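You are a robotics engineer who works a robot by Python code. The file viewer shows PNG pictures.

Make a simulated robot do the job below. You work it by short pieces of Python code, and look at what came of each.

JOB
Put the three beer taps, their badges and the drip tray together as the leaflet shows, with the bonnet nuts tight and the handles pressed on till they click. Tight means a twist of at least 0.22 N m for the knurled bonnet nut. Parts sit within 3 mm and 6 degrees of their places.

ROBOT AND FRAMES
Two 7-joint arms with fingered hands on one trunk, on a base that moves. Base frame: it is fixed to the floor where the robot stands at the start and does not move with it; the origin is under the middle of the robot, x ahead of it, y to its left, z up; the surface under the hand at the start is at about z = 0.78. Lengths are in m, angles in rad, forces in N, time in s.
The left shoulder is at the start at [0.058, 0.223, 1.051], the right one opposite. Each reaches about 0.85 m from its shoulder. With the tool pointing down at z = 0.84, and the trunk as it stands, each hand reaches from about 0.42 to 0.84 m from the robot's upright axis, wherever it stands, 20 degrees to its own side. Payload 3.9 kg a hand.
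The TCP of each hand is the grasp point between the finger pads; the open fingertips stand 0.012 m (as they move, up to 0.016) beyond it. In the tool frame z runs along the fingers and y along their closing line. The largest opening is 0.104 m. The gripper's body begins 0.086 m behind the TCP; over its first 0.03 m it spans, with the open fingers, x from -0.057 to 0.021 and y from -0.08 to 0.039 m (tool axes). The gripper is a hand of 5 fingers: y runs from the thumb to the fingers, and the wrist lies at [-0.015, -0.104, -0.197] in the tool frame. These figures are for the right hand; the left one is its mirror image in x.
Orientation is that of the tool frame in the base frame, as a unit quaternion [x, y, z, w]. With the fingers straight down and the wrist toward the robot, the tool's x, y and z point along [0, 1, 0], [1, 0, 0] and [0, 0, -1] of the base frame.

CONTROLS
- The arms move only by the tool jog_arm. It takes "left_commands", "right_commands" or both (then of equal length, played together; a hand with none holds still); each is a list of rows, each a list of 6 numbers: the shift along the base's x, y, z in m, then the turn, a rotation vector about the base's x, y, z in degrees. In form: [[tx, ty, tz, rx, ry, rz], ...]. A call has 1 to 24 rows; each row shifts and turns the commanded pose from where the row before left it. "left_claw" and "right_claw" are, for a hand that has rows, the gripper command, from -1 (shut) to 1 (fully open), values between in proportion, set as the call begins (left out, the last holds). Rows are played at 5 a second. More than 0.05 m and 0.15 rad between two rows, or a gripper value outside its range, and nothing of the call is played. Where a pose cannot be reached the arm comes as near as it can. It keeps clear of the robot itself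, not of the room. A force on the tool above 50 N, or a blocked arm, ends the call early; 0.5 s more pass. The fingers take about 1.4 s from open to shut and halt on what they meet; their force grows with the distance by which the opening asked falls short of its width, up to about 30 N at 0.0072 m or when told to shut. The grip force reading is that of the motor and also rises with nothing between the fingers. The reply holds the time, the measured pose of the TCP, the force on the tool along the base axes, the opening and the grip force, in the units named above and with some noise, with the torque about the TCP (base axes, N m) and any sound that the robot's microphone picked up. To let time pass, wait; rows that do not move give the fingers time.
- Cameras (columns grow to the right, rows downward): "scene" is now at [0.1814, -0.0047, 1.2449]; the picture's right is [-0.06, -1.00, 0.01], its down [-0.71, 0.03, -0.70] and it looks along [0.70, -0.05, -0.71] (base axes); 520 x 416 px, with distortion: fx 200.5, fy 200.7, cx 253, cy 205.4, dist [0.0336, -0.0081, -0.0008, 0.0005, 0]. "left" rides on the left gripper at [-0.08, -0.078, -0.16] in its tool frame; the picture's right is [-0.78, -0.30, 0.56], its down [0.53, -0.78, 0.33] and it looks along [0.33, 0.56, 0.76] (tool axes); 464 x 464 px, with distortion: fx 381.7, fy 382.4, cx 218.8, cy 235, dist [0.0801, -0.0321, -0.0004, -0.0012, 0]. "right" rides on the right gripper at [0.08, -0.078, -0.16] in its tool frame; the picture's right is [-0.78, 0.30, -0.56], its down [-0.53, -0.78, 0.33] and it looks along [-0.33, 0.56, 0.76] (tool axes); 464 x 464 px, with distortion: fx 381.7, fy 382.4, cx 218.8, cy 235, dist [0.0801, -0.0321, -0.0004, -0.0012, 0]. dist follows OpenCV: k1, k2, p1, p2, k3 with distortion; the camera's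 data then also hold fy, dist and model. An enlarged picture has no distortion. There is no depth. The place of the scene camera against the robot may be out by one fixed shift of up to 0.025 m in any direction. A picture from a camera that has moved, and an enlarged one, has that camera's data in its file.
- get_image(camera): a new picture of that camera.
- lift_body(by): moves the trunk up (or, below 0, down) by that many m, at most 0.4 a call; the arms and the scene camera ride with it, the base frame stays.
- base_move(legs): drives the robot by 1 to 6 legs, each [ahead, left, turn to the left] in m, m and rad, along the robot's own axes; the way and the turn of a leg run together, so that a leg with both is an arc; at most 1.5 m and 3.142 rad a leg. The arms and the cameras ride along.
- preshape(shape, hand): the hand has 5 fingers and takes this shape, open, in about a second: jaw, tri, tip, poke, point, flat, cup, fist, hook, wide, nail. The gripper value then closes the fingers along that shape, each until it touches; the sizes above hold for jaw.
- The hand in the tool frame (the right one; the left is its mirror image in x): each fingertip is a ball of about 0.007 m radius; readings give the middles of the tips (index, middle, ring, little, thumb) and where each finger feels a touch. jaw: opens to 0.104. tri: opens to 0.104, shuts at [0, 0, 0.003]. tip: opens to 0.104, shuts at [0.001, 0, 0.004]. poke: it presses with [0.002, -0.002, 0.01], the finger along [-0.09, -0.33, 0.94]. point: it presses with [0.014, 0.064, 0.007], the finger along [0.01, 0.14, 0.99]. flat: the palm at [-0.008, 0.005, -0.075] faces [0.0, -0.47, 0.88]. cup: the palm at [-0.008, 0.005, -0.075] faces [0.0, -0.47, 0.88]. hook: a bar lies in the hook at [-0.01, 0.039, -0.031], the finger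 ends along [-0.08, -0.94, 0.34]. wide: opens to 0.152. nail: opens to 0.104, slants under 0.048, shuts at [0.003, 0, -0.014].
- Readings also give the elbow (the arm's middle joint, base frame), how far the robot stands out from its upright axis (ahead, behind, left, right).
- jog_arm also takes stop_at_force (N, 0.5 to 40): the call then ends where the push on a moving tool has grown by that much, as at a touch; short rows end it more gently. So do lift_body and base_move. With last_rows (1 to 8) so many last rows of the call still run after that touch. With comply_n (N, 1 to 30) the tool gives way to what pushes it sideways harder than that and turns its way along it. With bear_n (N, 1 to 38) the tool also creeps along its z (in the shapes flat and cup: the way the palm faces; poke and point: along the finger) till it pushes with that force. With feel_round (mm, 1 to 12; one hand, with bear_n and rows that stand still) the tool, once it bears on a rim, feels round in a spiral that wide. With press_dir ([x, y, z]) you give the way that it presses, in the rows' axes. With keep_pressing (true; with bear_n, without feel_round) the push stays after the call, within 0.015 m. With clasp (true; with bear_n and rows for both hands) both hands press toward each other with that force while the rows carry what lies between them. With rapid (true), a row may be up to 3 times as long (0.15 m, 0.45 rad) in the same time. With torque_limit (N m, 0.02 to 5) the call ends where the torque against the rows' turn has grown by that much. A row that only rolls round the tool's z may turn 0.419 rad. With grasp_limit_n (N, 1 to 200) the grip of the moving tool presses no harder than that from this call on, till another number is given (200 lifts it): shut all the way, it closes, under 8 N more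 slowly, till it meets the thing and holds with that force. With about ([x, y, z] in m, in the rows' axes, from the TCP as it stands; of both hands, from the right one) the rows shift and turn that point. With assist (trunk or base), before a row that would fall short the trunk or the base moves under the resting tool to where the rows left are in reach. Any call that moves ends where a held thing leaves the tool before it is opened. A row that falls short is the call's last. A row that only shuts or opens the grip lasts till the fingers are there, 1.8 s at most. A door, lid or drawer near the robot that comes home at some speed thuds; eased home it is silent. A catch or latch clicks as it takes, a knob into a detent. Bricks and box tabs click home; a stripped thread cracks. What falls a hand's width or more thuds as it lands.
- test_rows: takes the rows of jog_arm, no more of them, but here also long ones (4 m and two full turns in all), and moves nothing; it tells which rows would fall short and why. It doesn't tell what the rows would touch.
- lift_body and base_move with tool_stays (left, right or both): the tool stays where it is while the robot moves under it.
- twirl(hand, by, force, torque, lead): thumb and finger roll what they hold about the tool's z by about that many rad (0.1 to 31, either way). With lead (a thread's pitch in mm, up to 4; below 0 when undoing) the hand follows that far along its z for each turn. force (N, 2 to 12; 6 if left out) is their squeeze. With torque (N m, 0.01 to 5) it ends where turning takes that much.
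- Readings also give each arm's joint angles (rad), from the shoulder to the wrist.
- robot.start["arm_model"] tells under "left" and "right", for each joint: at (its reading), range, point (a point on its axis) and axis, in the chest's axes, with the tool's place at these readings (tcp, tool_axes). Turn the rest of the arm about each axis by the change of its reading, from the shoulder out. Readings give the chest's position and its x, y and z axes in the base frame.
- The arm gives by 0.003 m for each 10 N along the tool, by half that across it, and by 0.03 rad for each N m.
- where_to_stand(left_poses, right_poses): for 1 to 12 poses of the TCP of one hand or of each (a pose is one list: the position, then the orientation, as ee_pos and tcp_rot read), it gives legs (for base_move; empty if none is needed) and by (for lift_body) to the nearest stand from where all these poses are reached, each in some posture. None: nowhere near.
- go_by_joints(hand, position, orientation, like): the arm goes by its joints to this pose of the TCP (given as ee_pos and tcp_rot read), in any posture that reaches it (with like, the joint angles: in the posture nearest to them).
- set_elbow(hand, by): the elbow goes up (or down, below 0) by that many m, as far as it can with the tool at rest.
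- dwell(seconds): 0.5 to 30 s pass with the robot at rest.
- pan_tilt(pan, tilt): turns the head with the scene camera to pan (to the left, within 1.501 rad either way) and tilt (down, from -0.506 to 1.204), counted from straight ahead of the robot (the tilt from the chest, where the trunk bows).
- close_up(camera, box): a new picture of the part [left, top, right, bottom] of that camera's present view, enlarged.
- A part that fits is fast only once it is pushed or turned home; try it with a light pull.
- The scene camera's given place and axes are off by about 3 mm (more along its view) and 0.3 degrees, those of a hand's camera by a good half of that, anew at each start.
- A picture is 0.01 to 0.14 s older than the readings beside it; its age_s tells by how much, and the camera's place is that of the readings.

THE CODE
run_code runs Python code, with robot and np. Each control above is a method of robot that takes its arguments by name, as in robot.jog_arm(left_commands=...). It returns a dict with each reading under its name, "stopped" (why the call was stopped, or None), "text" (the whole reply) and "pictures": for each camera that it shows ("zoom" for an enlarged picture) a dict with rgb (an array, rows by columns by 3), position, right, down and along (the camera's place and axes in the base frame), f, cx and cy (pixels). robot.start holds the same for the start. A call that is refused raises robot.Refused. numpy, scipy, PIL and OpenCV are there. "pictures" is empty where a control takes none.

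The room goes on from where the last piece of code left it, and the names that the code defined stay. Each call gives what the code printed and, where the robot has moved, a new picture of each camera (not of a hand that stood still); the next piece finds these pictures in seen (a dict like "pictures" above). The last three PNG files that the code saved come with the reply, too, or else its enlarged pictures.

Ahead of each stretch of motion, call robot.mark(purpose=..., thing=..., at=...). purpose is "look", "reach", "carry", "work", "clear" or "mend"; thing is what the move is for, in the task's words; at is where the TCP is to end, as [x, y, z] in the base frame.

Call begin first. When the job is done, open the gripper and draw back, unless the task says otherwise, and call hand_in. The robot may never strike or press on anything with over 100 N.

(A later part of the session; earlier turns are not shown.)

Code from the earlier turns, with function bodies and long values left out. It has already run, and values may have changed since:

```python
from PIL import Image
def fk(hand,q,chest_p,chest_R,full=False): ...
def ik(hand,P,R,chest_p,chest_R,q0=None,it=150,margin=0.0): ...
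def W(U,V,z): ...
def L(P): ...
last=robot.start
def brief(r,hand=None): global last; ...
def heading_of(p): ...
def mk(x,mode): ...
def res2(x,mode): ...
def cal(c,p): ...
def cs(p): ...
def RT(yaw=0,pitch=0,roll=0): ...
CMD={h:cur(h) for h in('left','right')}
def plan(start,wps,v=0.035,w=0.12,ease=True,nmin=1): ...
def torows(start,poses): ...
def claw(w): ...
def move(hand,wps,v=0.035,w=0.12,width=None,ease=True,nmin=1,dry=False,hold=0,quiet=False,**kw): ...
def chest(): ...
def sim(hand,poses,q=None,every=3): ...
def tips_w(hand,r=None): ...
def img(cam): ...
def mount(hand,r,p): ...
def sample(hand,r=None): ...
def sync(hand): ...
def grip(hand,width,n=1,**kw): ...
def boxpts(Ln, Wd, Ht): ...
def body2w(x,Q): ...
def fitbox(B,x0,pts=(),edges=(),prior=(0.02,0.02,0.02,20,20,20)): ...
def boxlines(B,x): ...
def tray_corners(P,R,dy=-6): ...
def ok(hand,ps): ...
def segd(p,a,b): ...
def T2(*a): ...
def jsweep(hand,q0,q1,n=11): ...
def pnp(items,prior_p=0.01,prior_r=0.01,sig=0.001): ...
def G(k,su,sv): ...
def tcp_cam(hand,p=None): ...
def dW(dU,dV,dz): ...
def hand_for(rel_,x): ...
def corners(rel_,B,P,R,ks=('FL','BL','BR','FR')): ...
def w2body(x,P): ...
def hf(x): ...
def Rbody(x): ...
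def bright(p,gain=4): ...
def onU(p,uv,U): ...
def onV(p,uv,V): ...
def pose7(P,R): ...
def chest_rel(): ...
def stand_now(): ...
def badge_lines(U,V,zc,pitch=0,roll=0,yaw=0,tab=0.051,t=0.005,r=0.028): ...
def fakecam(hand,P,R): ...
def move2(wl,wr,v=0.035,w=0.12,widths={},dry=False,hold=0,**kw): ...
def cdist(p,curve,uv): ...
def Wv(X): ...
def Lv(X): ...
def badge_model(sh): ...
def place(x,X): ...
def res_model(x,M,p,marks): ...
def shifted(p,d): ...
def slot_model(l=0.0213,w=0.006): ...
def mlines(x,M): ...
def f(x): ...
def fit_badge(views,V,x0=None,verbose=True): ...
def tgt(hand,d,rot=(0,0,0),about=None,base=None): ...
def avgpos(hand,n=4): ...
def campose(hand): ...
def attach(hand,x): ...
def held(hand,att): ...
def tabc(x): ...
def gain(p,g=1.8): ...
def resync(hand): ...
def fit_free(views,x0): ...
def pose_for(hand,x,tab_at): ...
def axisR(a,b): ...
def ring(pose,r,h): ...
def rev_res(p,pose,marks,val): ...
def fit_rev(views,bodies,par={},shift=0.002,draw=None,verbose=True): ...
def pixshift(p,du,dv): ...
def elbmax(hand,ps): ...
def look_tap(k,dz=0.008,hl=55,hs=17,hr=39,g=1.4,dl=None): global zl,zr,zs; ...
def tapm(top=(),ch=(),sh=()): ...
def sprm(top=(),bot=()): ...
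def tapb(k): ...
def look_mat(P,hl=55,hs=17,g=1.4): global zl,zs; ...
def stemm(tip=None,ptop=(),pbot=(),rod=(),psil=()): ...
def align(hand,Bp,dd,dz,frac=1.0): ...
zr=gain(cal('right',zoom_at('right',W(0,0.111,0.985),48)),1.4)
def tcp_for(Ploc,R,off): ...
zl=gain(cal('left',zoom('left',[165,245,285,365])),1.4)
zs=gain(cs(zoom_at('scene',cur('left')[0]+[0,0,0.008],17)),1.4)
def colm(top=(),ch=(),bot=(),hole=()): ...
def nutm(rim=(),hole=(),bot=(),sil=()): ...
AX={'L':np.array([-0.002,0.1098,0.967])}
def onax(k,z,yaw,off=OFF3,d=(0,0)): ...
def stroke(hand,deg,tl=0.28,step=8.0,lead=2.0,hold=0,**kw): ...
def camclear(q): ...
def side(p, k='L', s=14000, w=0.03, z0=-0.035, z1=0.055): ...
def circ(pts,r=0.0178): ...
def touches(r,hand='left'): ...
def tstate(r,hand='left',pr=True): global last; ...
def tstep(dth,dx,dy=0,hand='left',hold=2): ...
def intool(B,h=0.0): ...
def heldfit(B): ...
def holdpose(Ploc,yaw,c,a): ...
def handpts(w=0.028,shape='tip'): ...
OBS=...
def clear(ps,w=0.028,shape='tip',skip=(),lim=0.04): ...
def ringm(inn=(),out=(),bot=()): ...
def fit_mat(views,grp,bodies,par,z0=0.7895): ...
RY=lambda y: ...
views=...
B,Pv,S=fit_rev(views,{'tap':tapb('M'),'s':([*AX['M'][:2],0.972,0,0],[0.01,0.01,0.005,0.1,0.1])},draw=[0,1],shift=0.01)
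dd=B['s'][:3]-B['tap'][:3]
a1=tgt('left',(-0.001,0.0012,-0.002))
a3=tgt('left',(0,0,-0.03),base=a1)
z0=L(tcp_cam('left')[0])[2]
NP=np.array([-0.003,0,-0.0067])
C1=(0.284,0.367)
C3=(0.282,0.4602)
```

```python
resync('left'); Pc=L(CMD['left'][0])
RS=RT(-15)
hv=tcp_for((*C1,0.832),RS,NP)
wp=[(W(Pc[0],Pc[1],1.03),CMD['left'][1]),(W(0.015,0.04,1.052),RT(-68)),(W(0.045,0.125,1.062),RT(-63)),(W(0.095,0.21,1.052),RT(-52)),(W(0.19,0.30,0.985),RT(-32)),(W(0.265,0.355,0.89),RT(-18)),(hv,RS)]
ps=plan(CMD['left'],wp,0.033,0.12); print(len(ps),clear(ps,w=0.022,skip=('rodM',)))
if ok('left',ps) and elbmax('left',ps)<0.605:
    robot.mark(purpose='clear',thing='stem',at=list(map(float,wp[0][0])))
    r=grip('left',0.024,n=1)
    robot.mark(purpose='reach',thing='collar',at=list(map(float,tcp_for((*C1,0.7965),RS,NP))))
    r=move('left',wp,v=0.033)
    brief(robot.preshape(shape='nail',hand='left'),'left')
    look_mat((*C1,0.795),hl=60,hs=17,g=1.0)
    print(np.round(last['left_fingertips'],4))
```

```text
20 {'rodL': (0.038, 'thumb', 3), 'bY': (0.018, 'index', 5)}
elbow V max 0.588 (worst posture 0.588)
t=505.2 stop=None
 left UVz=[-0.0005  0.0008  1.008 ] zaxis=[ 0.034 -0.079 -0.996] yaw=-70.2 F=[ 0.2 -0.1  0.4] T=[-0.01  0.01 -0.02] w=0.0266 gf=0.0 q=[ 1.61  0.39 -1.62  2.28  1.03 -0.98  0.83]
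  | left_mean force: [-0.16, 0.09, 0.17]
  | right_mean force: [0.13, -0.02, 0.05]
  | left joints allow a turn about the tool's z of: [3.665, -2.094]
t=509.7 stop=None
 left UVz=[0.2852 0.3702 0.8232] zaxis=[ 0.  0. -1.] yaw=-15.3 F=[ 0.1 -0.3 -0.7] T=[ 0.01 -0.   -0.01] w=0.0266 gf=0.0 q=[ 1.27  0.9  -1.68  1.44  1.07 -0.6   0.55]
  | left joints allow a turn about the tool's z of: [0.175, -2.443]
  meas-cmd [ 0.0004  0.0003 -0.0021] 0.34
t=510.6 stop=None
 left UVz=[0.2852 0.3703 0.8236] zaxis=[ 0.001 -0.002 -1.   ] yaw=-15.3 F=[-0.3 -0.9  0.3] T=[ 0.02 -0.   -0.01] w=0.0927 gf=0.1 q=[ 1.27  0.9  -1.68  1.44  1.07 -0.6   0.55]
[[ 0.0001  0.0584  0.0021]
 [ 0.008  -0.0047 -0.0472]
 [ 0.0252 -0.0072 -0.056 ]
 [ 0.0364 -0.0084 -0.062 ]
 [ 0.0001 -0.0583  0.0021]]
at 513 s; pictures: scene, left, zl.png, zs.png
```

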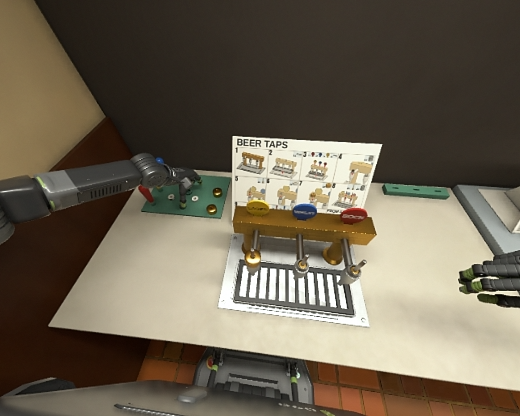

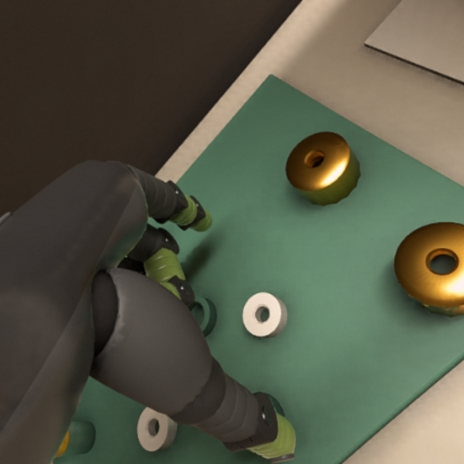

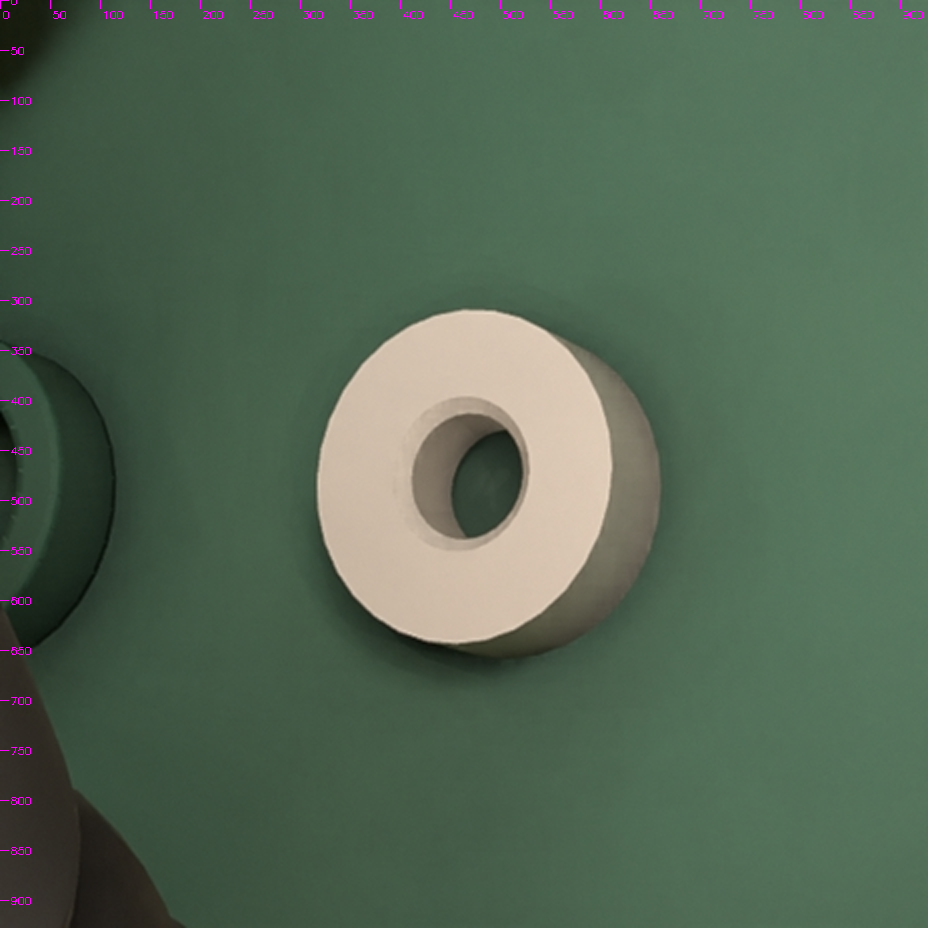

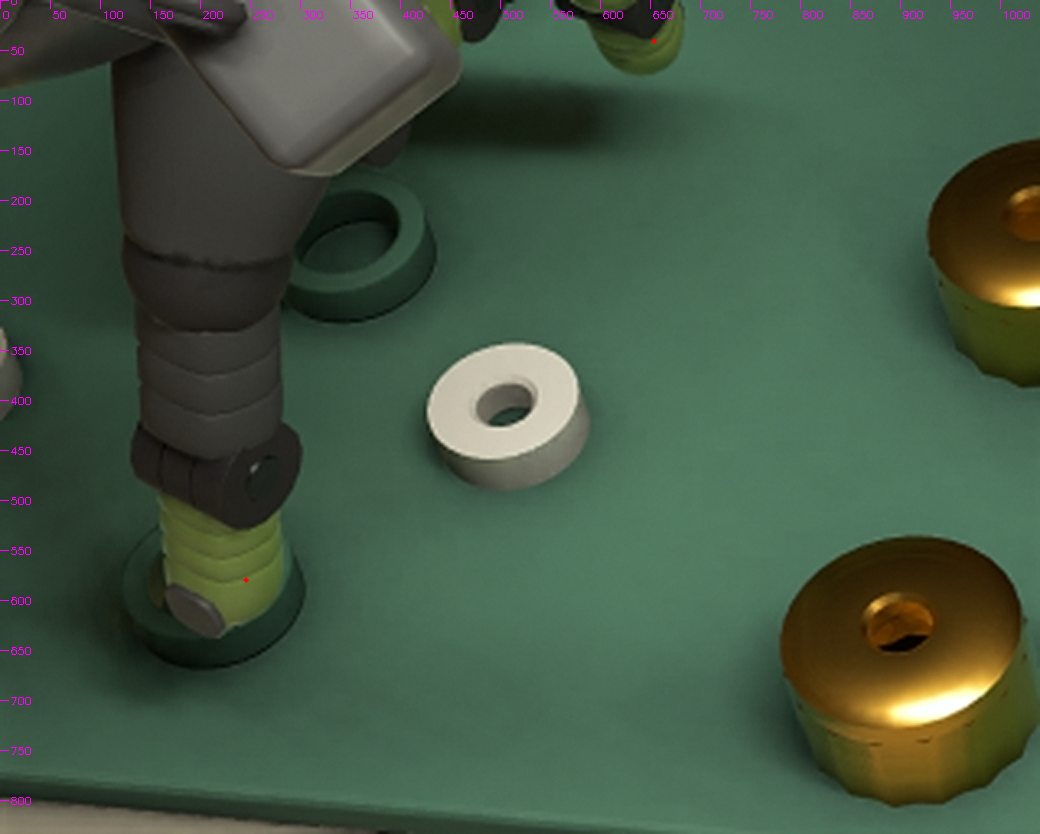

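```python
views=[(zl,{'c':colm(top=[(475,310),(385,345),(330,420),(318,490),(355,590),(450,643),(545,607),(600,530),(612,460),(575,360)],bot=[(660,485),(640,405),(630,590),(570,643),(510,658)])}),
(zs,{'c':colm(top=[(427,412),(462,361),(520,343),(580,390),(545,441),(485,460)],bot=[(589,420),(505,489),(565,467),(455,476)])})]
B,Pv,S=fit_rev(views,{'c':([*C1,0.7895,0,0],[0.01,0.01,0.0002,1e-4,1e-4])})
P,R=tcp_cam('left'); Pt=L(P); NPC=np.array([-0.0033,0,-0.0067])
d=B['c'][:2]-L(P+R@NPC)[:2]; print('tcp',Pt,'d',np.round(d,4),'cmd',L(CMD['left'][0]))
dz=0.7945-Pt[2]
r=move('left',[tgt('left',(d[0]*0.8,d[1]*0.8,-0.01)),tgt('left',(d[0],d[1],dz))],v=0.0045,stop_at_force=3,width=0.036)
print(np.round(last['left_fingertips'],4))
look_mat((*C1,0.795),hl=60,hs=17,g=1.1)
```

```text
c [0.2851 0.3673 0.7875] lean deg [0. 0.]
{} shifts [-0.002  -0.003   0.0009] rms 1.58
tcp [0.2849 0.3713 0.8251] d [ 0.001  -0.0008] cmd [0.2848 0.3699 0.8253]
t=518.0 stop=None
 left UVz=[0.2856 0.3691 0.7939] zaxis=[ 0.001 -0.002 -1.   ] yaw=-15.3 F=[ 0.1 -0.1  0.7] T=[-0.01 -0.01  0.  ] w=0.0366 gf=0.2 q=[ 1.25  0.86 -1.72  1.38  1.04 -0.54  0.57]
  | left joints allow a turn about the tool's z of: [0.0, -2.269]
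  meas-cmd [-0.0003 -0.     -0.0008] 0.28
[[-0.0023  0.0258 -0.0141]
 [ 0.0091 -0.0043 -0.0472]
 [ 0.0249 -0.007  -0.0552]
 [ 0.0355 -0.0086 -0.061 ]
 [-0.0022 -0.0251 -0.0156]]
at 518 s; pictures: scene, left, zl.png, zs.png
```

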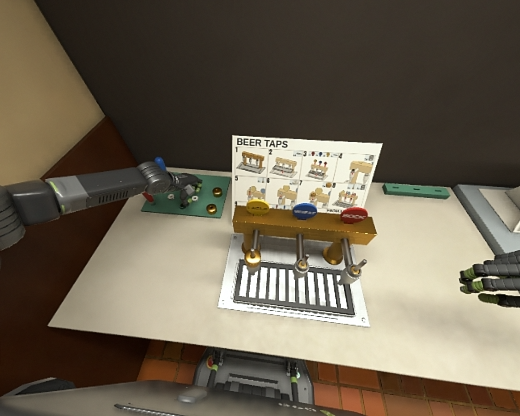

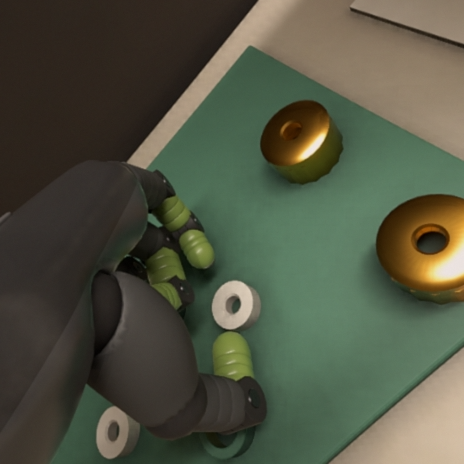

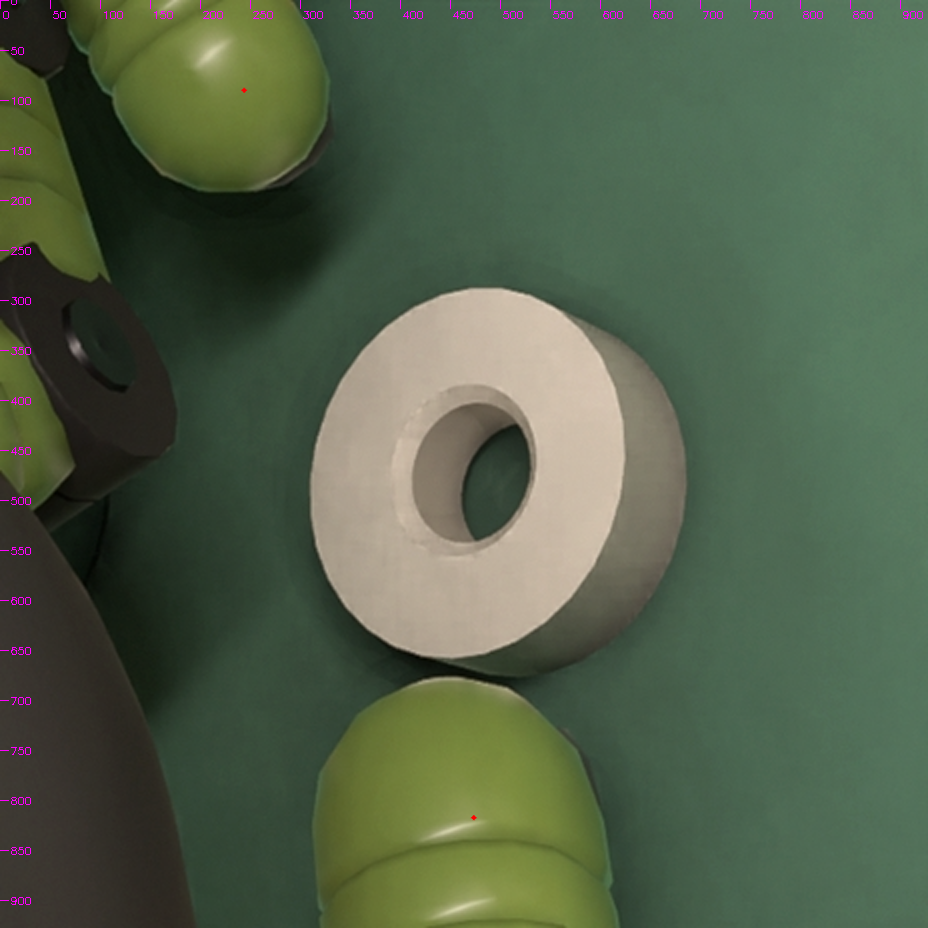

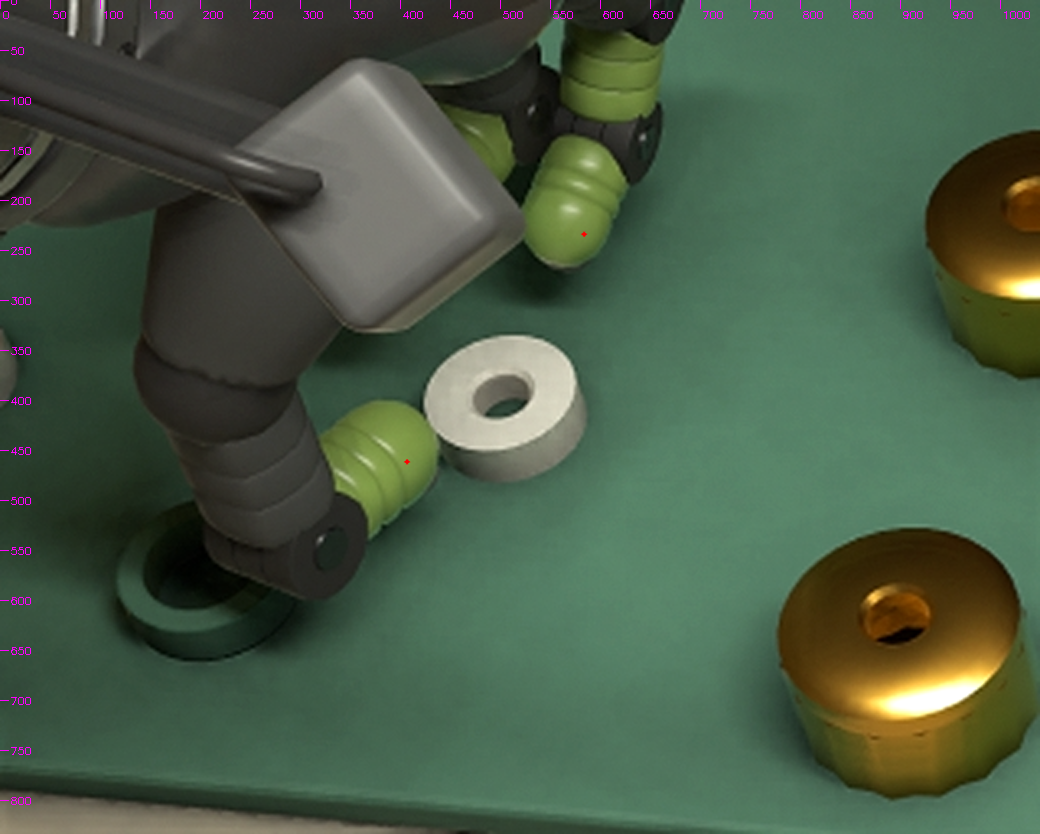

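```python
views=[(zl,{'c':colm(top=[(488,288),(390,325),(325,415),(310,495),(350,605),(450,658),(550,615),(612,530),(625,450),(585,335)],bot=[(687,470),(665,390),(655,585),(585,655),(520,676)])})]
B,Pv,S=fit_rev(views,{'c':([*C1,0.789,0,0],[0.01,0.01,1e-5,1e-5,1e-5])})
P,R=tcp_cam('left'); Pt=L(P); print(Pt, intool(B['c']))
Rn=RT(-3); Pn=tcp_for((*B['c'][:2],0.789),Rn,NPC); Pn=Pn+(CMD['left'][0]-P)*[1,1,0]
print(L(Pn),L(CMD['left'][0]))
r=move('left',[(Pn+[0,0,0.006],Rn),(Pn-[0,0,0.003],Rn)],v=0.0025,w=0.07,ease=False,stop_at_force=3)
print(np.round(last['left_fingertips'],4))
look_mat((*C1,0.795),hl=60,hs=17,g=1.1)
```

```text
c [0.2846 0.3666 0.789 ] lean deg [0. 0.]
{} shifts [] rms 3.42
[0.2858 0.3704 0.7944] (array([-0.004 , -0.0001,  0.0054]), array([-0.,  0.]))
[0.2848 0.3686 0.7823] [0.2858 0.3691 0.7947]
t=520.4 stop=stopped in row 7 (left hand): the force on the tool changed by as much as was asked; the commanded pose now lies on the row's line, as far along as the tool got
 left UVz=[0.285  0.3688 0.7809] zaxis=[ 0.004  0.001 -1.   ] yaw=-3.2 F=[ 0.4 -1.3  2.7] T=[-0.02 -0.06 -0.02] w=0.0358 gf=0.0 q=[ 1.17  0.84 -1.64  1.41  0.77 -0.67  0.94]
  | left_touch: [[-0.0053, 0.022, -0.0064], -, -, -, -]
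  | left joints allow a turn about the tool's z of: [0.175, -2.094]
  | stopped in row 7 (left hand): the force on the tool changed by as much as was asked; the commanded pose now lies on the row's line, as far along as the tool got
  meas-cmd [0. 0. 0.] 0.0
[[-0.0022  0.0249 -0.0136]
 [ 0.0091 -0.0043 -0.0472]
 [ 0.0249 -0.007  -0.0552]
 [ 0.0355 -0.0086 -0.061 ]
 [-0.0019 -0.0259 -0.0149]]
at 520 s; pictures: scene, left, zl.png, zs.png
```

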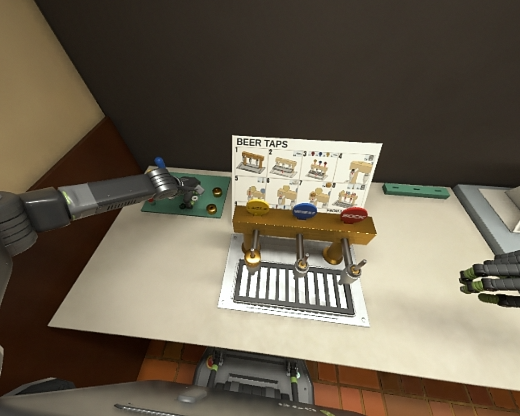

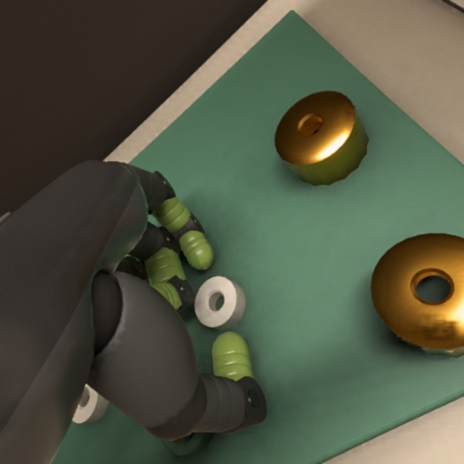

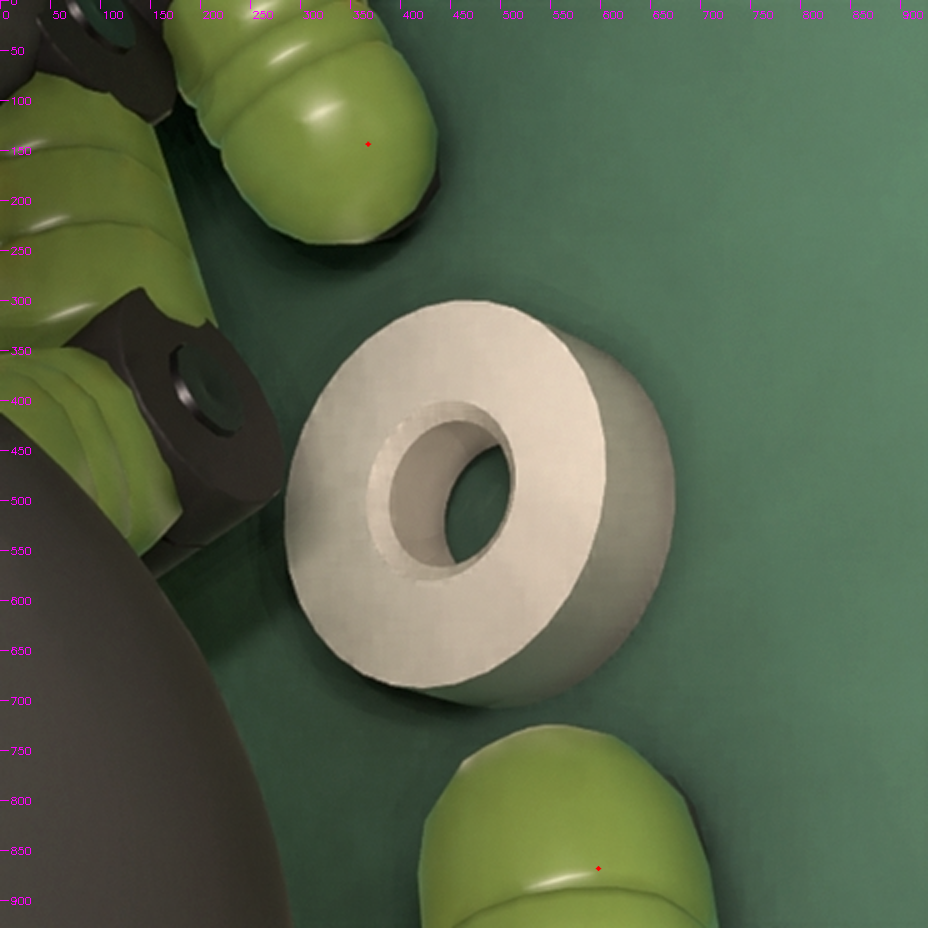

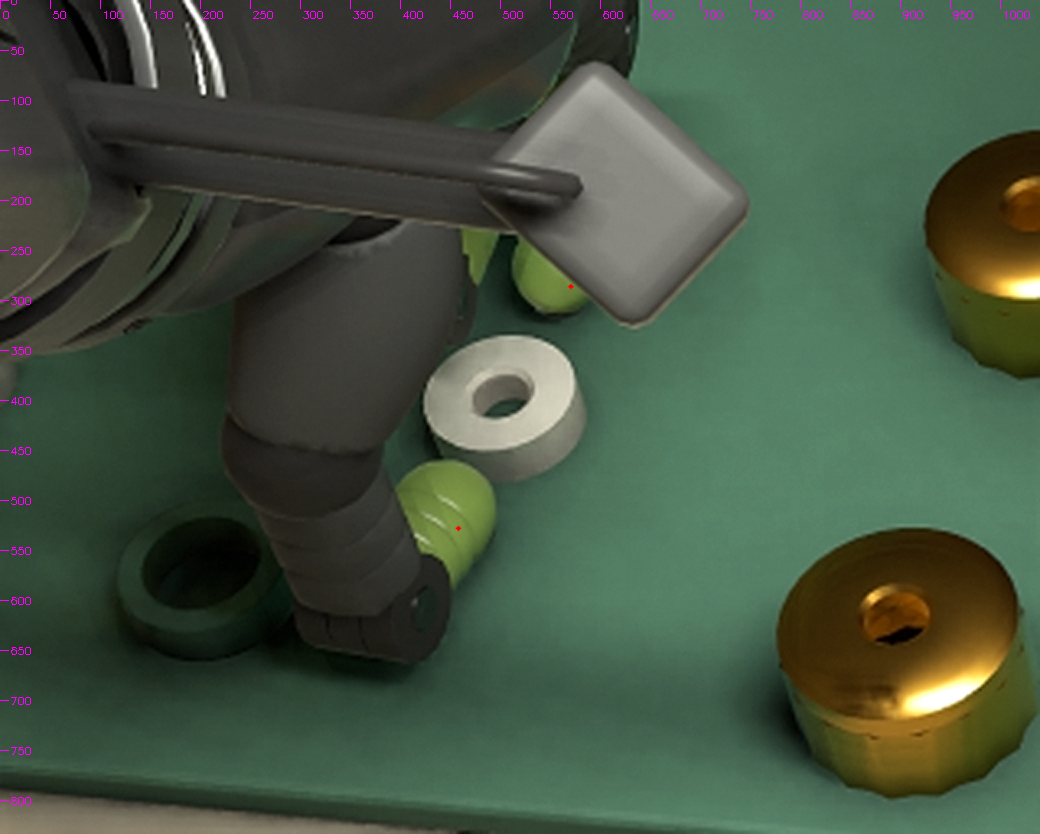

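```python
r=grip('left',0,n=6,grasp_limit_n=5,bear_n=3,press_dir=[0,0,-1]); resync('left')
print(np.round(last['left_fingertips'],4))
robot.mark(purpose='carry',thing='collar',at=list(map(float,W(*AX['R'][:2],0.99))))
r=move('left',[tgt('left',(0,0,0.032))],v=0.008,ease=False)
Pt=L(tcp_cam('left')[0]); look_mat((Pt[0],Pt[1]-0.003,Pt[2]+0.012),hl=60,hs=17,g=1.1)
print(np.round(last['left_fingertips'],4))
```

```text
t=522.6 stop=None
 left UVz=[0.2842 0.3698 0.7798] zaxis=[ 0.003 -0.    -1.   ] yaw=-3.2 F=[ 0.5 -0.3  3. ] T=[ 0.01 -0.04  0.03] w=0.0187 gf=5.1 q=[ 1.16  0.84 -1.64  1.41  0.77 -0.67  0.94]
  | left_mean force: [-0.31, 0.2, 2.6]
  | left_touch: [[-0.0039, 0.0122, -0.0112], -, -, -, [-0.0025, -0.0134, -0.0139]]
  | right_mean force: [-0.09, -0.22, 0.11]
  | left joints allow a turn about the tool's z of: [0.175, -2.094]
[[-0.0037  0.0164 -0.0149]
 [ 0.0094 -0.003  -0.0558]
 [ 0.0251 -0.0061 -0.0628]
 [ 0.0367 -0.0065 -0.0688]
 [-0.0037 -0.0182 -0.0153]]
t=524.0 stop=None
 left UVz=[0.2851 0.3696 0.8114] zaxis=[ 0.002  0.004 -1.   ] yaw=-3.2 F=[-0.4  0.3  0.1] T=[ 0.01 -0.03 -0.01] w=0.0185 gf=5.1 q=[ 1.21  0.87 -1.62  1.48  0.81 -0.73  0.91]
  | left_touch: [[-0.0039, 0.0109, -0.0141], -, -, -, [-0.0017, -0.0119, -0.0142]]
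  | left joints allow a turn about the tool's z of: [0.349, -2.269]
  meas-cmd [ 0.0012 -0.0004 -0.0015] 0.25
[[-0.0037  0.0164 -0.0149]
 [ 0.0093 -0.0027 -0.0574]
 [ 0.025  -0.0057 -0.0641]
 [ 0.0367 -0.0065 -0.0688]
 [-0.0037 -0.0182 -0.0153]]
at 524 s; pictures: scene, left, zl.png, zs.png
```

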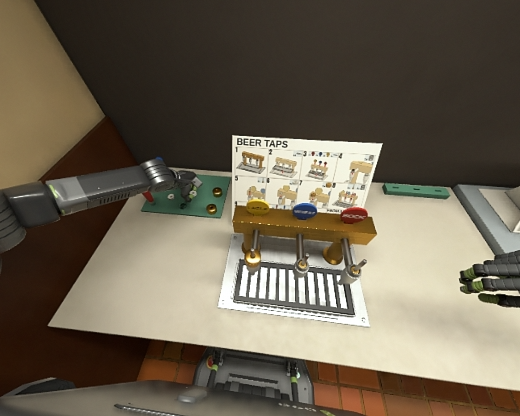

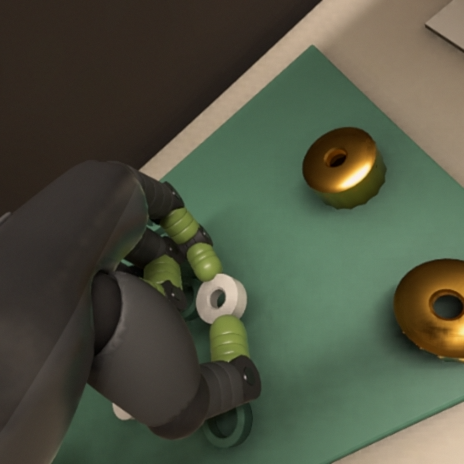

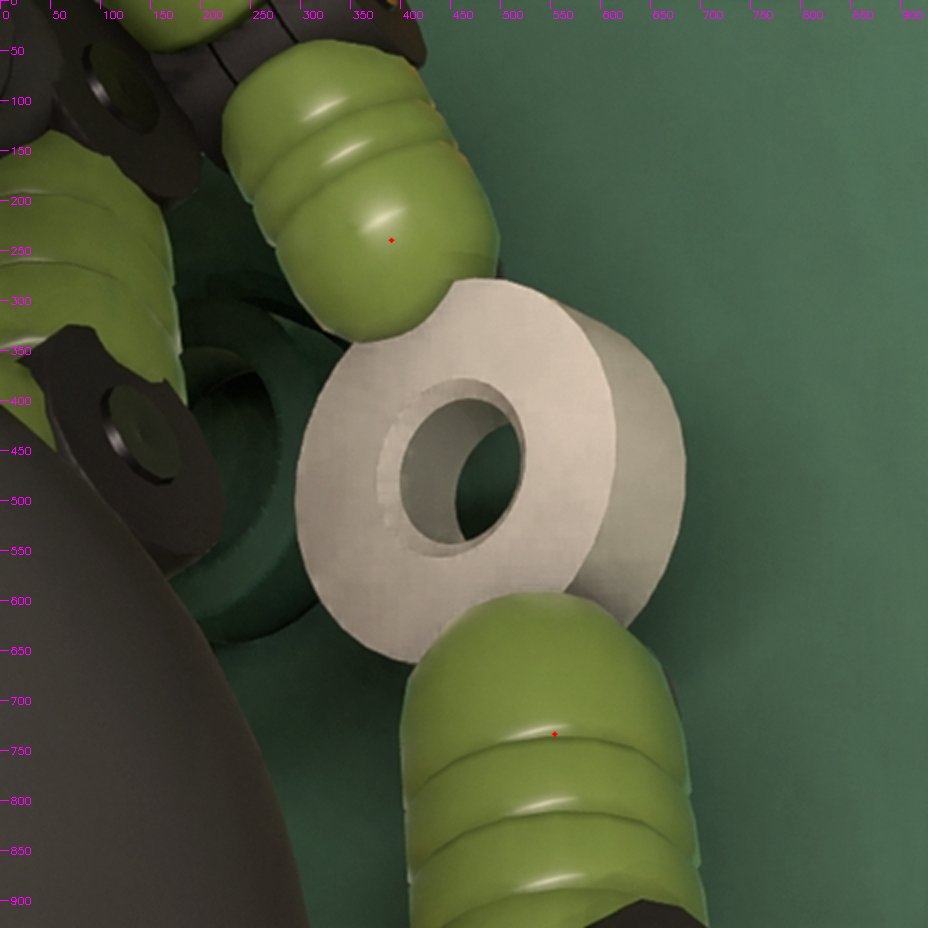

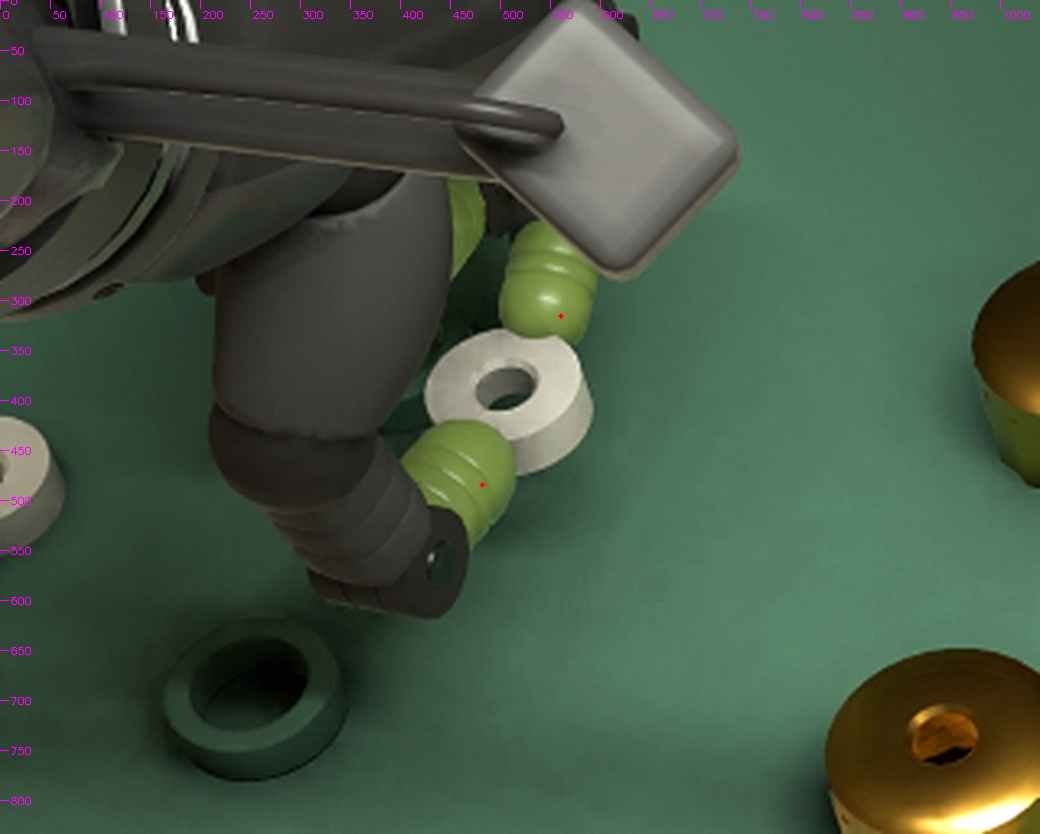

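```python
views=[(zl,{'c':colm(top=[(490,278),(550,298),(600,360),(616,440),(600,540),(570,590),(345,350),(305,430),(295,500),(330,612),(410,662)],bot=[(686,465),(668,385),(630,340),(665,570),(630,622)],ch=[(468,378),(378,480),(445,557)])})]
P,R=tcp_cam('left'); f0=L(P+R@np.array([-0.0035,0,-0.0068]))
B,Pv,S=fit_rev(views,{'c':([*f0,0,0],[0.01,0.01,1e-5,0.1,0.1])}); c,a=heldfit(B['c']); print(np.round(c,4),np.round(np.degrees(a[:2]),1))
hov=holdpose((*AX['R'][:2],1.0225),-65,c,a); print(L(hov[0]))
wp=[(W(0.275,0.36,0.86),RT(-7)),(W(0.235,0.325,0.95),RT(-22)),(W(0.15,0.25,1.025),RT(-43)),(W(0.07,0.18,1.052),RT(-58)),(W(0.035,0.08,1.054),RT(-65)),(W(0.018,-0.03,1.048),hov[1]),(W(0.003,-0.098,1.032),hov[1]),hov]
ps=plan(CMD['left'],wp,0.033,0.12); print(len(ps),clear(ps,0.02,skip=('rodR',)))
if ok('left',ps) and elbmax('left',ps)<0.605:
    r=move('left',wp,v=0.033)
    if not r['stopped']:
        look_tap('R',dz=0.045,hl=70,hs=25,hr=55)
        Image.fromarray(side(zr,'R',s=28000,w=0.025,z0=0.02,z1=0.075)).save('zs.png')
```

```text
c [0.2844 0.3661 0.8197] lean deg [0.1 1.1]
{} shifts [] rms 1.81
[-0.0036  0.0006 -0.0068] [-1.1 -0. ]
[ 0.0019 -0.1079  1.0158]
23 {'rodL': (0.037, 'thumb', 15), 'bY': (0.014, 'index', 13), 'bB': (0.039, 'index', 17), 'bR': (0.029, 'little', 22), 'rodM': (0.024, 'thumb', 18)}
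elbow V max 0.583 (worst posture 0.583)
t=529.0 stop=None
 left UVz=[ 0.0007 -0.1085  1.0139] zaxis=[ 0.019  0.005 -1.   ] yaw=-64.7 F=[ 0.1 -0.9 -0.3] T=[ 0.01 -0.03  0.01] w=0.0184 gf=6.1 q=[ 1.64 -0.02 -1.58  1.94  1.08 -1.14  0.95]
  | left_touch: [[-0.0028, 0.0108, -0.0146], -, -, -, [-0.0014, -0.0125, -0.0152]]
  | left joints allow a turn about the tool's z of: [2.094, -1.222]
  meas-cmd [-0.0012 -0.0006 -0.0019] 0.39
at 529 s; pictures: scene, left, zl.png, zr.png, zs.png
```

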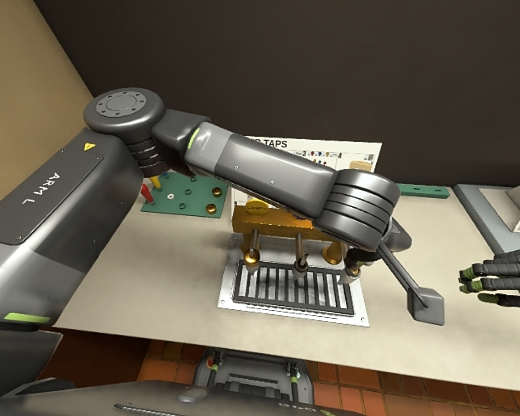

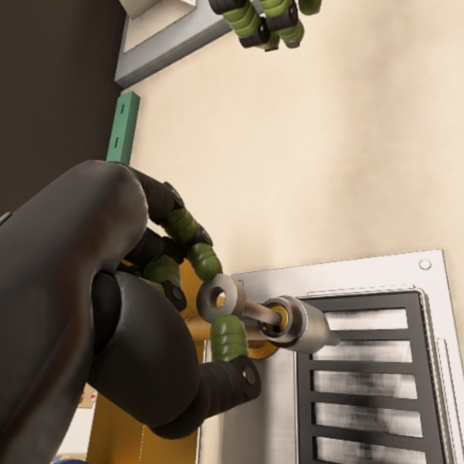

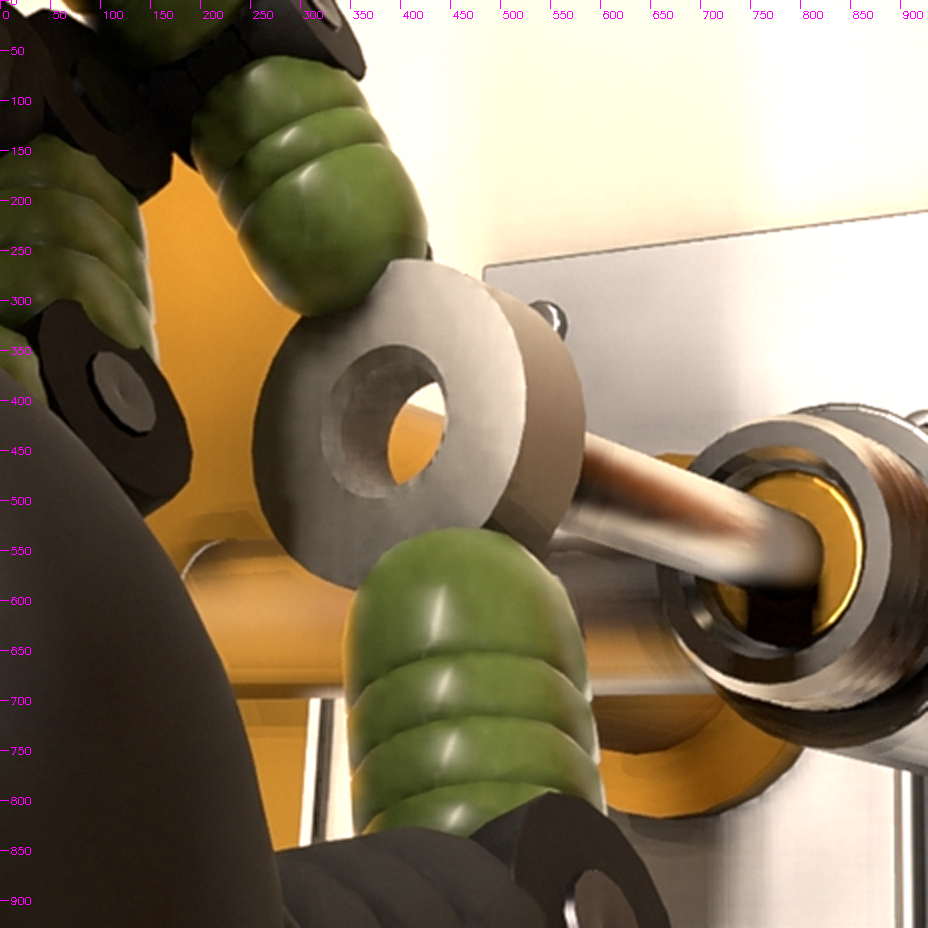

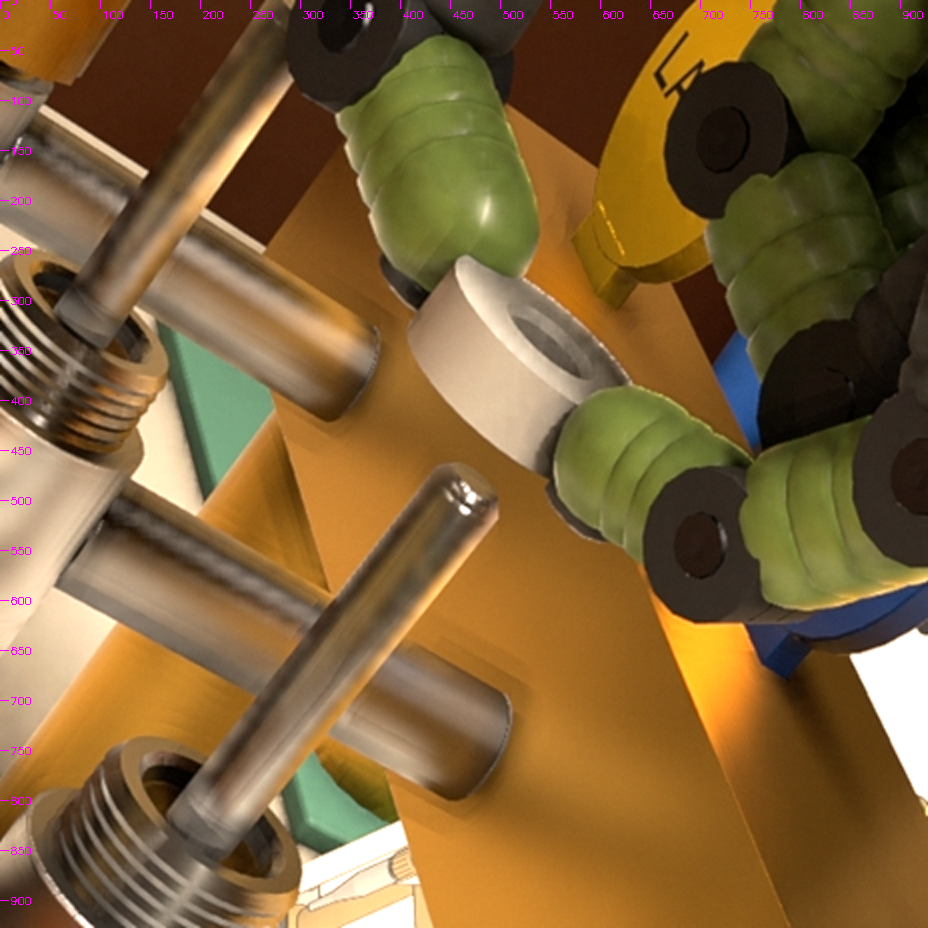

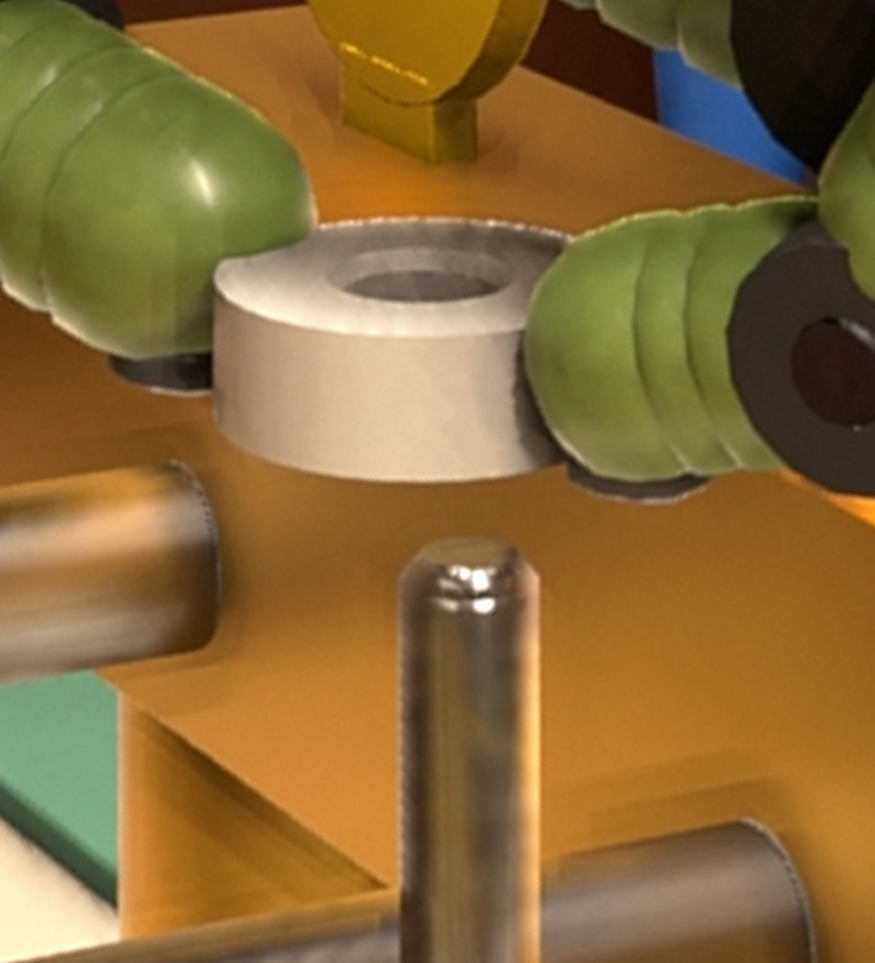

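```python
views=[(zl,{'c':colm(top=[(420,259),(470,276),(512,330),(526,400),(514,480),(488,522),(295,322),(260,390),(251,450),(282,545),(350,588)],bot=[(586,425),(570,352),(540,312),(570,505),(550,540)],ch=[(398,344),(322,430),(380,499)]),
 's':stemm(rod=[(600,437),(690,470),(580,537),(680,568)],ptop=[(797,472),(845,495),(863,550),(848,605)]),
 'tap':tapm(top=[(790,420),(850,445),(888,550),(850,645),(770,683),(700,660),(668,590)])}),
(zr,{'c':colm(top=[(455,265),(466,255),(480,312),(540,378),(570,400),(540,290),(610,355)],bot=[(409,340),(430,378),(490,440),(540,474)],ch=[(508,302),(592,378)]),
 's':stemm(tip=(474,478),rod=[(400,516),(300,645),(200,772),(470,555),(370,685),(270,812)]),
 'tap':tapm(top=[(120,755),(145,737),(301,880),(283,901),(125,790)],ch=[(140,765),(160,752),(280,875)])})]
B,Pv,S=fit_rev(views,{'tap':tapb('R'),'s':([*AX['R'][:2],0.945,0,0],[0.003,0.003,0.003,0.03,0.03]),'c':([*AX['R'][:2],1.021,0,0],[0.01,0.01,0.003,0.1,0.1])},draw=[0,1],shift=0.01)
top=B['s'][:3]+axisR(*B['s'][3:])[:,2]*0.070
dd=B['c'][:3]-top; print('rod top',np.round(top,4),'collar - rod top',np.round(dd,4)); print(intool(B['c'],0))
```

```text
tap [ 0.     -0.1114  0.9645] lean deg [ 0. -0.]
s [ 0.0004 -0.1116  0.9419] lean deg [-0.4  0.4]
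c [-0.0023 -0.11    1.0197] lean deg [-0.2 -0.2]
{} shifts [-0.0009 -0.001   0.0002] rms 1.73
rod top [-0.     -0.1112  1.0119] collar - rod top [-0.0022  0.0012  0.0079]
(array([-0.003 ,  0.0011, -0.006 ]), array([-0.9, -0.3]))
at 529 s; pictures: f0.png, f1.png
```

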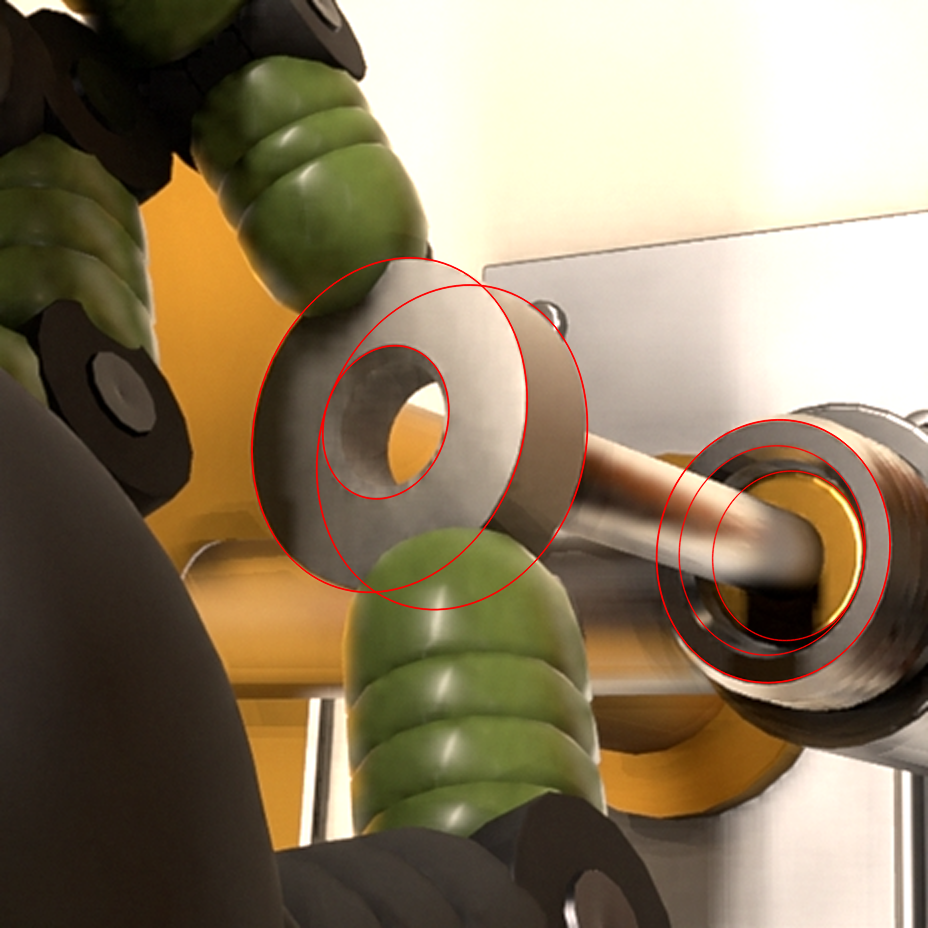

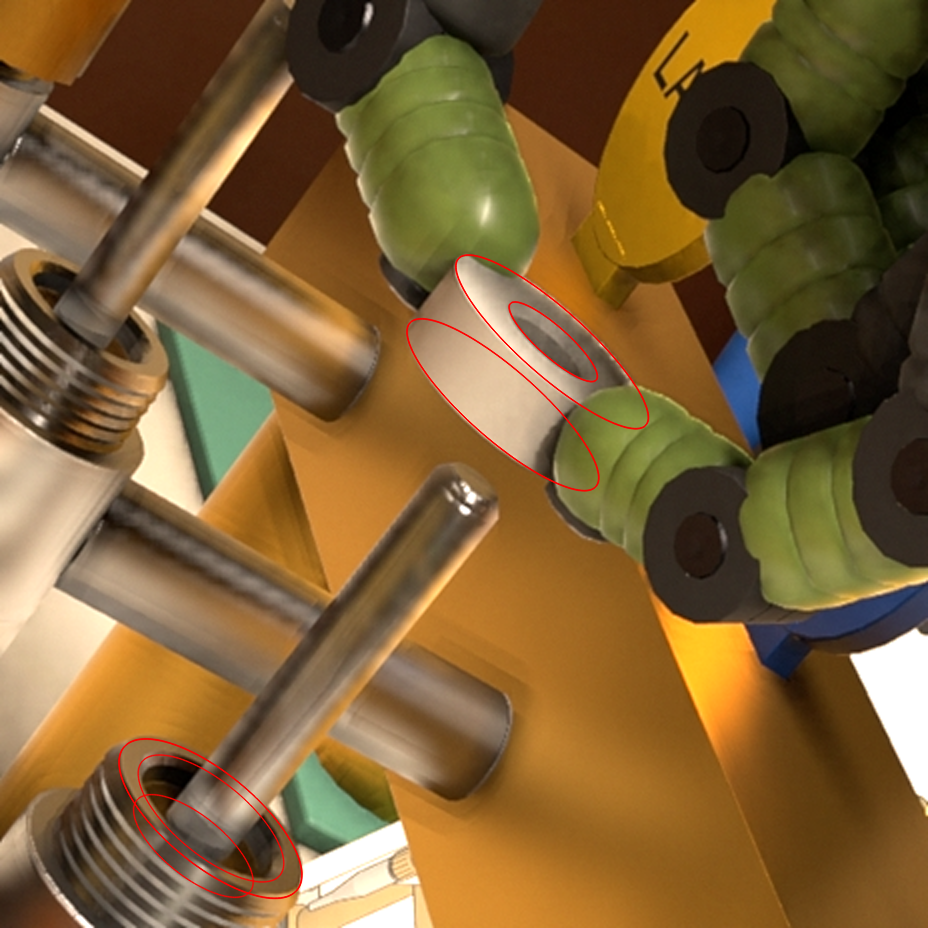

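```python
a1=tgt('left',(0.002,-0.0012,-0.005))
r=move('left',[a1,tgt('left',(0,0,-0.008),base=a1),tgt('left',(0,0,-0.028),base=a1)],v=0.003,ease=False,stop_at_force=2.5)
look_tap('R',dz=0.03,hl=70,hs=25,hr=60)
Image.fromarray(side(zr,'R',s=20000,w=0.025,z0=-0.015,z1=0.06)).save('zs.png')
```

```text
t=532.0 stop=None
 left UVz=[ 0.0042 -0.109   0.9808] zaxis=[ 0.021  0.007 -1.   ] yaw=-64.8 F=[-0.1  0.1 -0.2] T=[-0.03  0.   -0.02] w=0.0181 gf=5.6 q=[ 1.59 -0.02 -1.66  1.93  1.   -1.09  0.97]
  | left_touch: [[-0.0033, 0.0113, -0.0131], -, -, -, [-0.0027, -0.0128, -0.0142]]
  | left joints allow a turn about the tool's z of: [2.094, -1.222]
  meas-cmd [ 0.0003  0.0001 -0.002 ] 0.29
at 532 s; pictures: scene, left, zl.png, zr.png, zs.png
```

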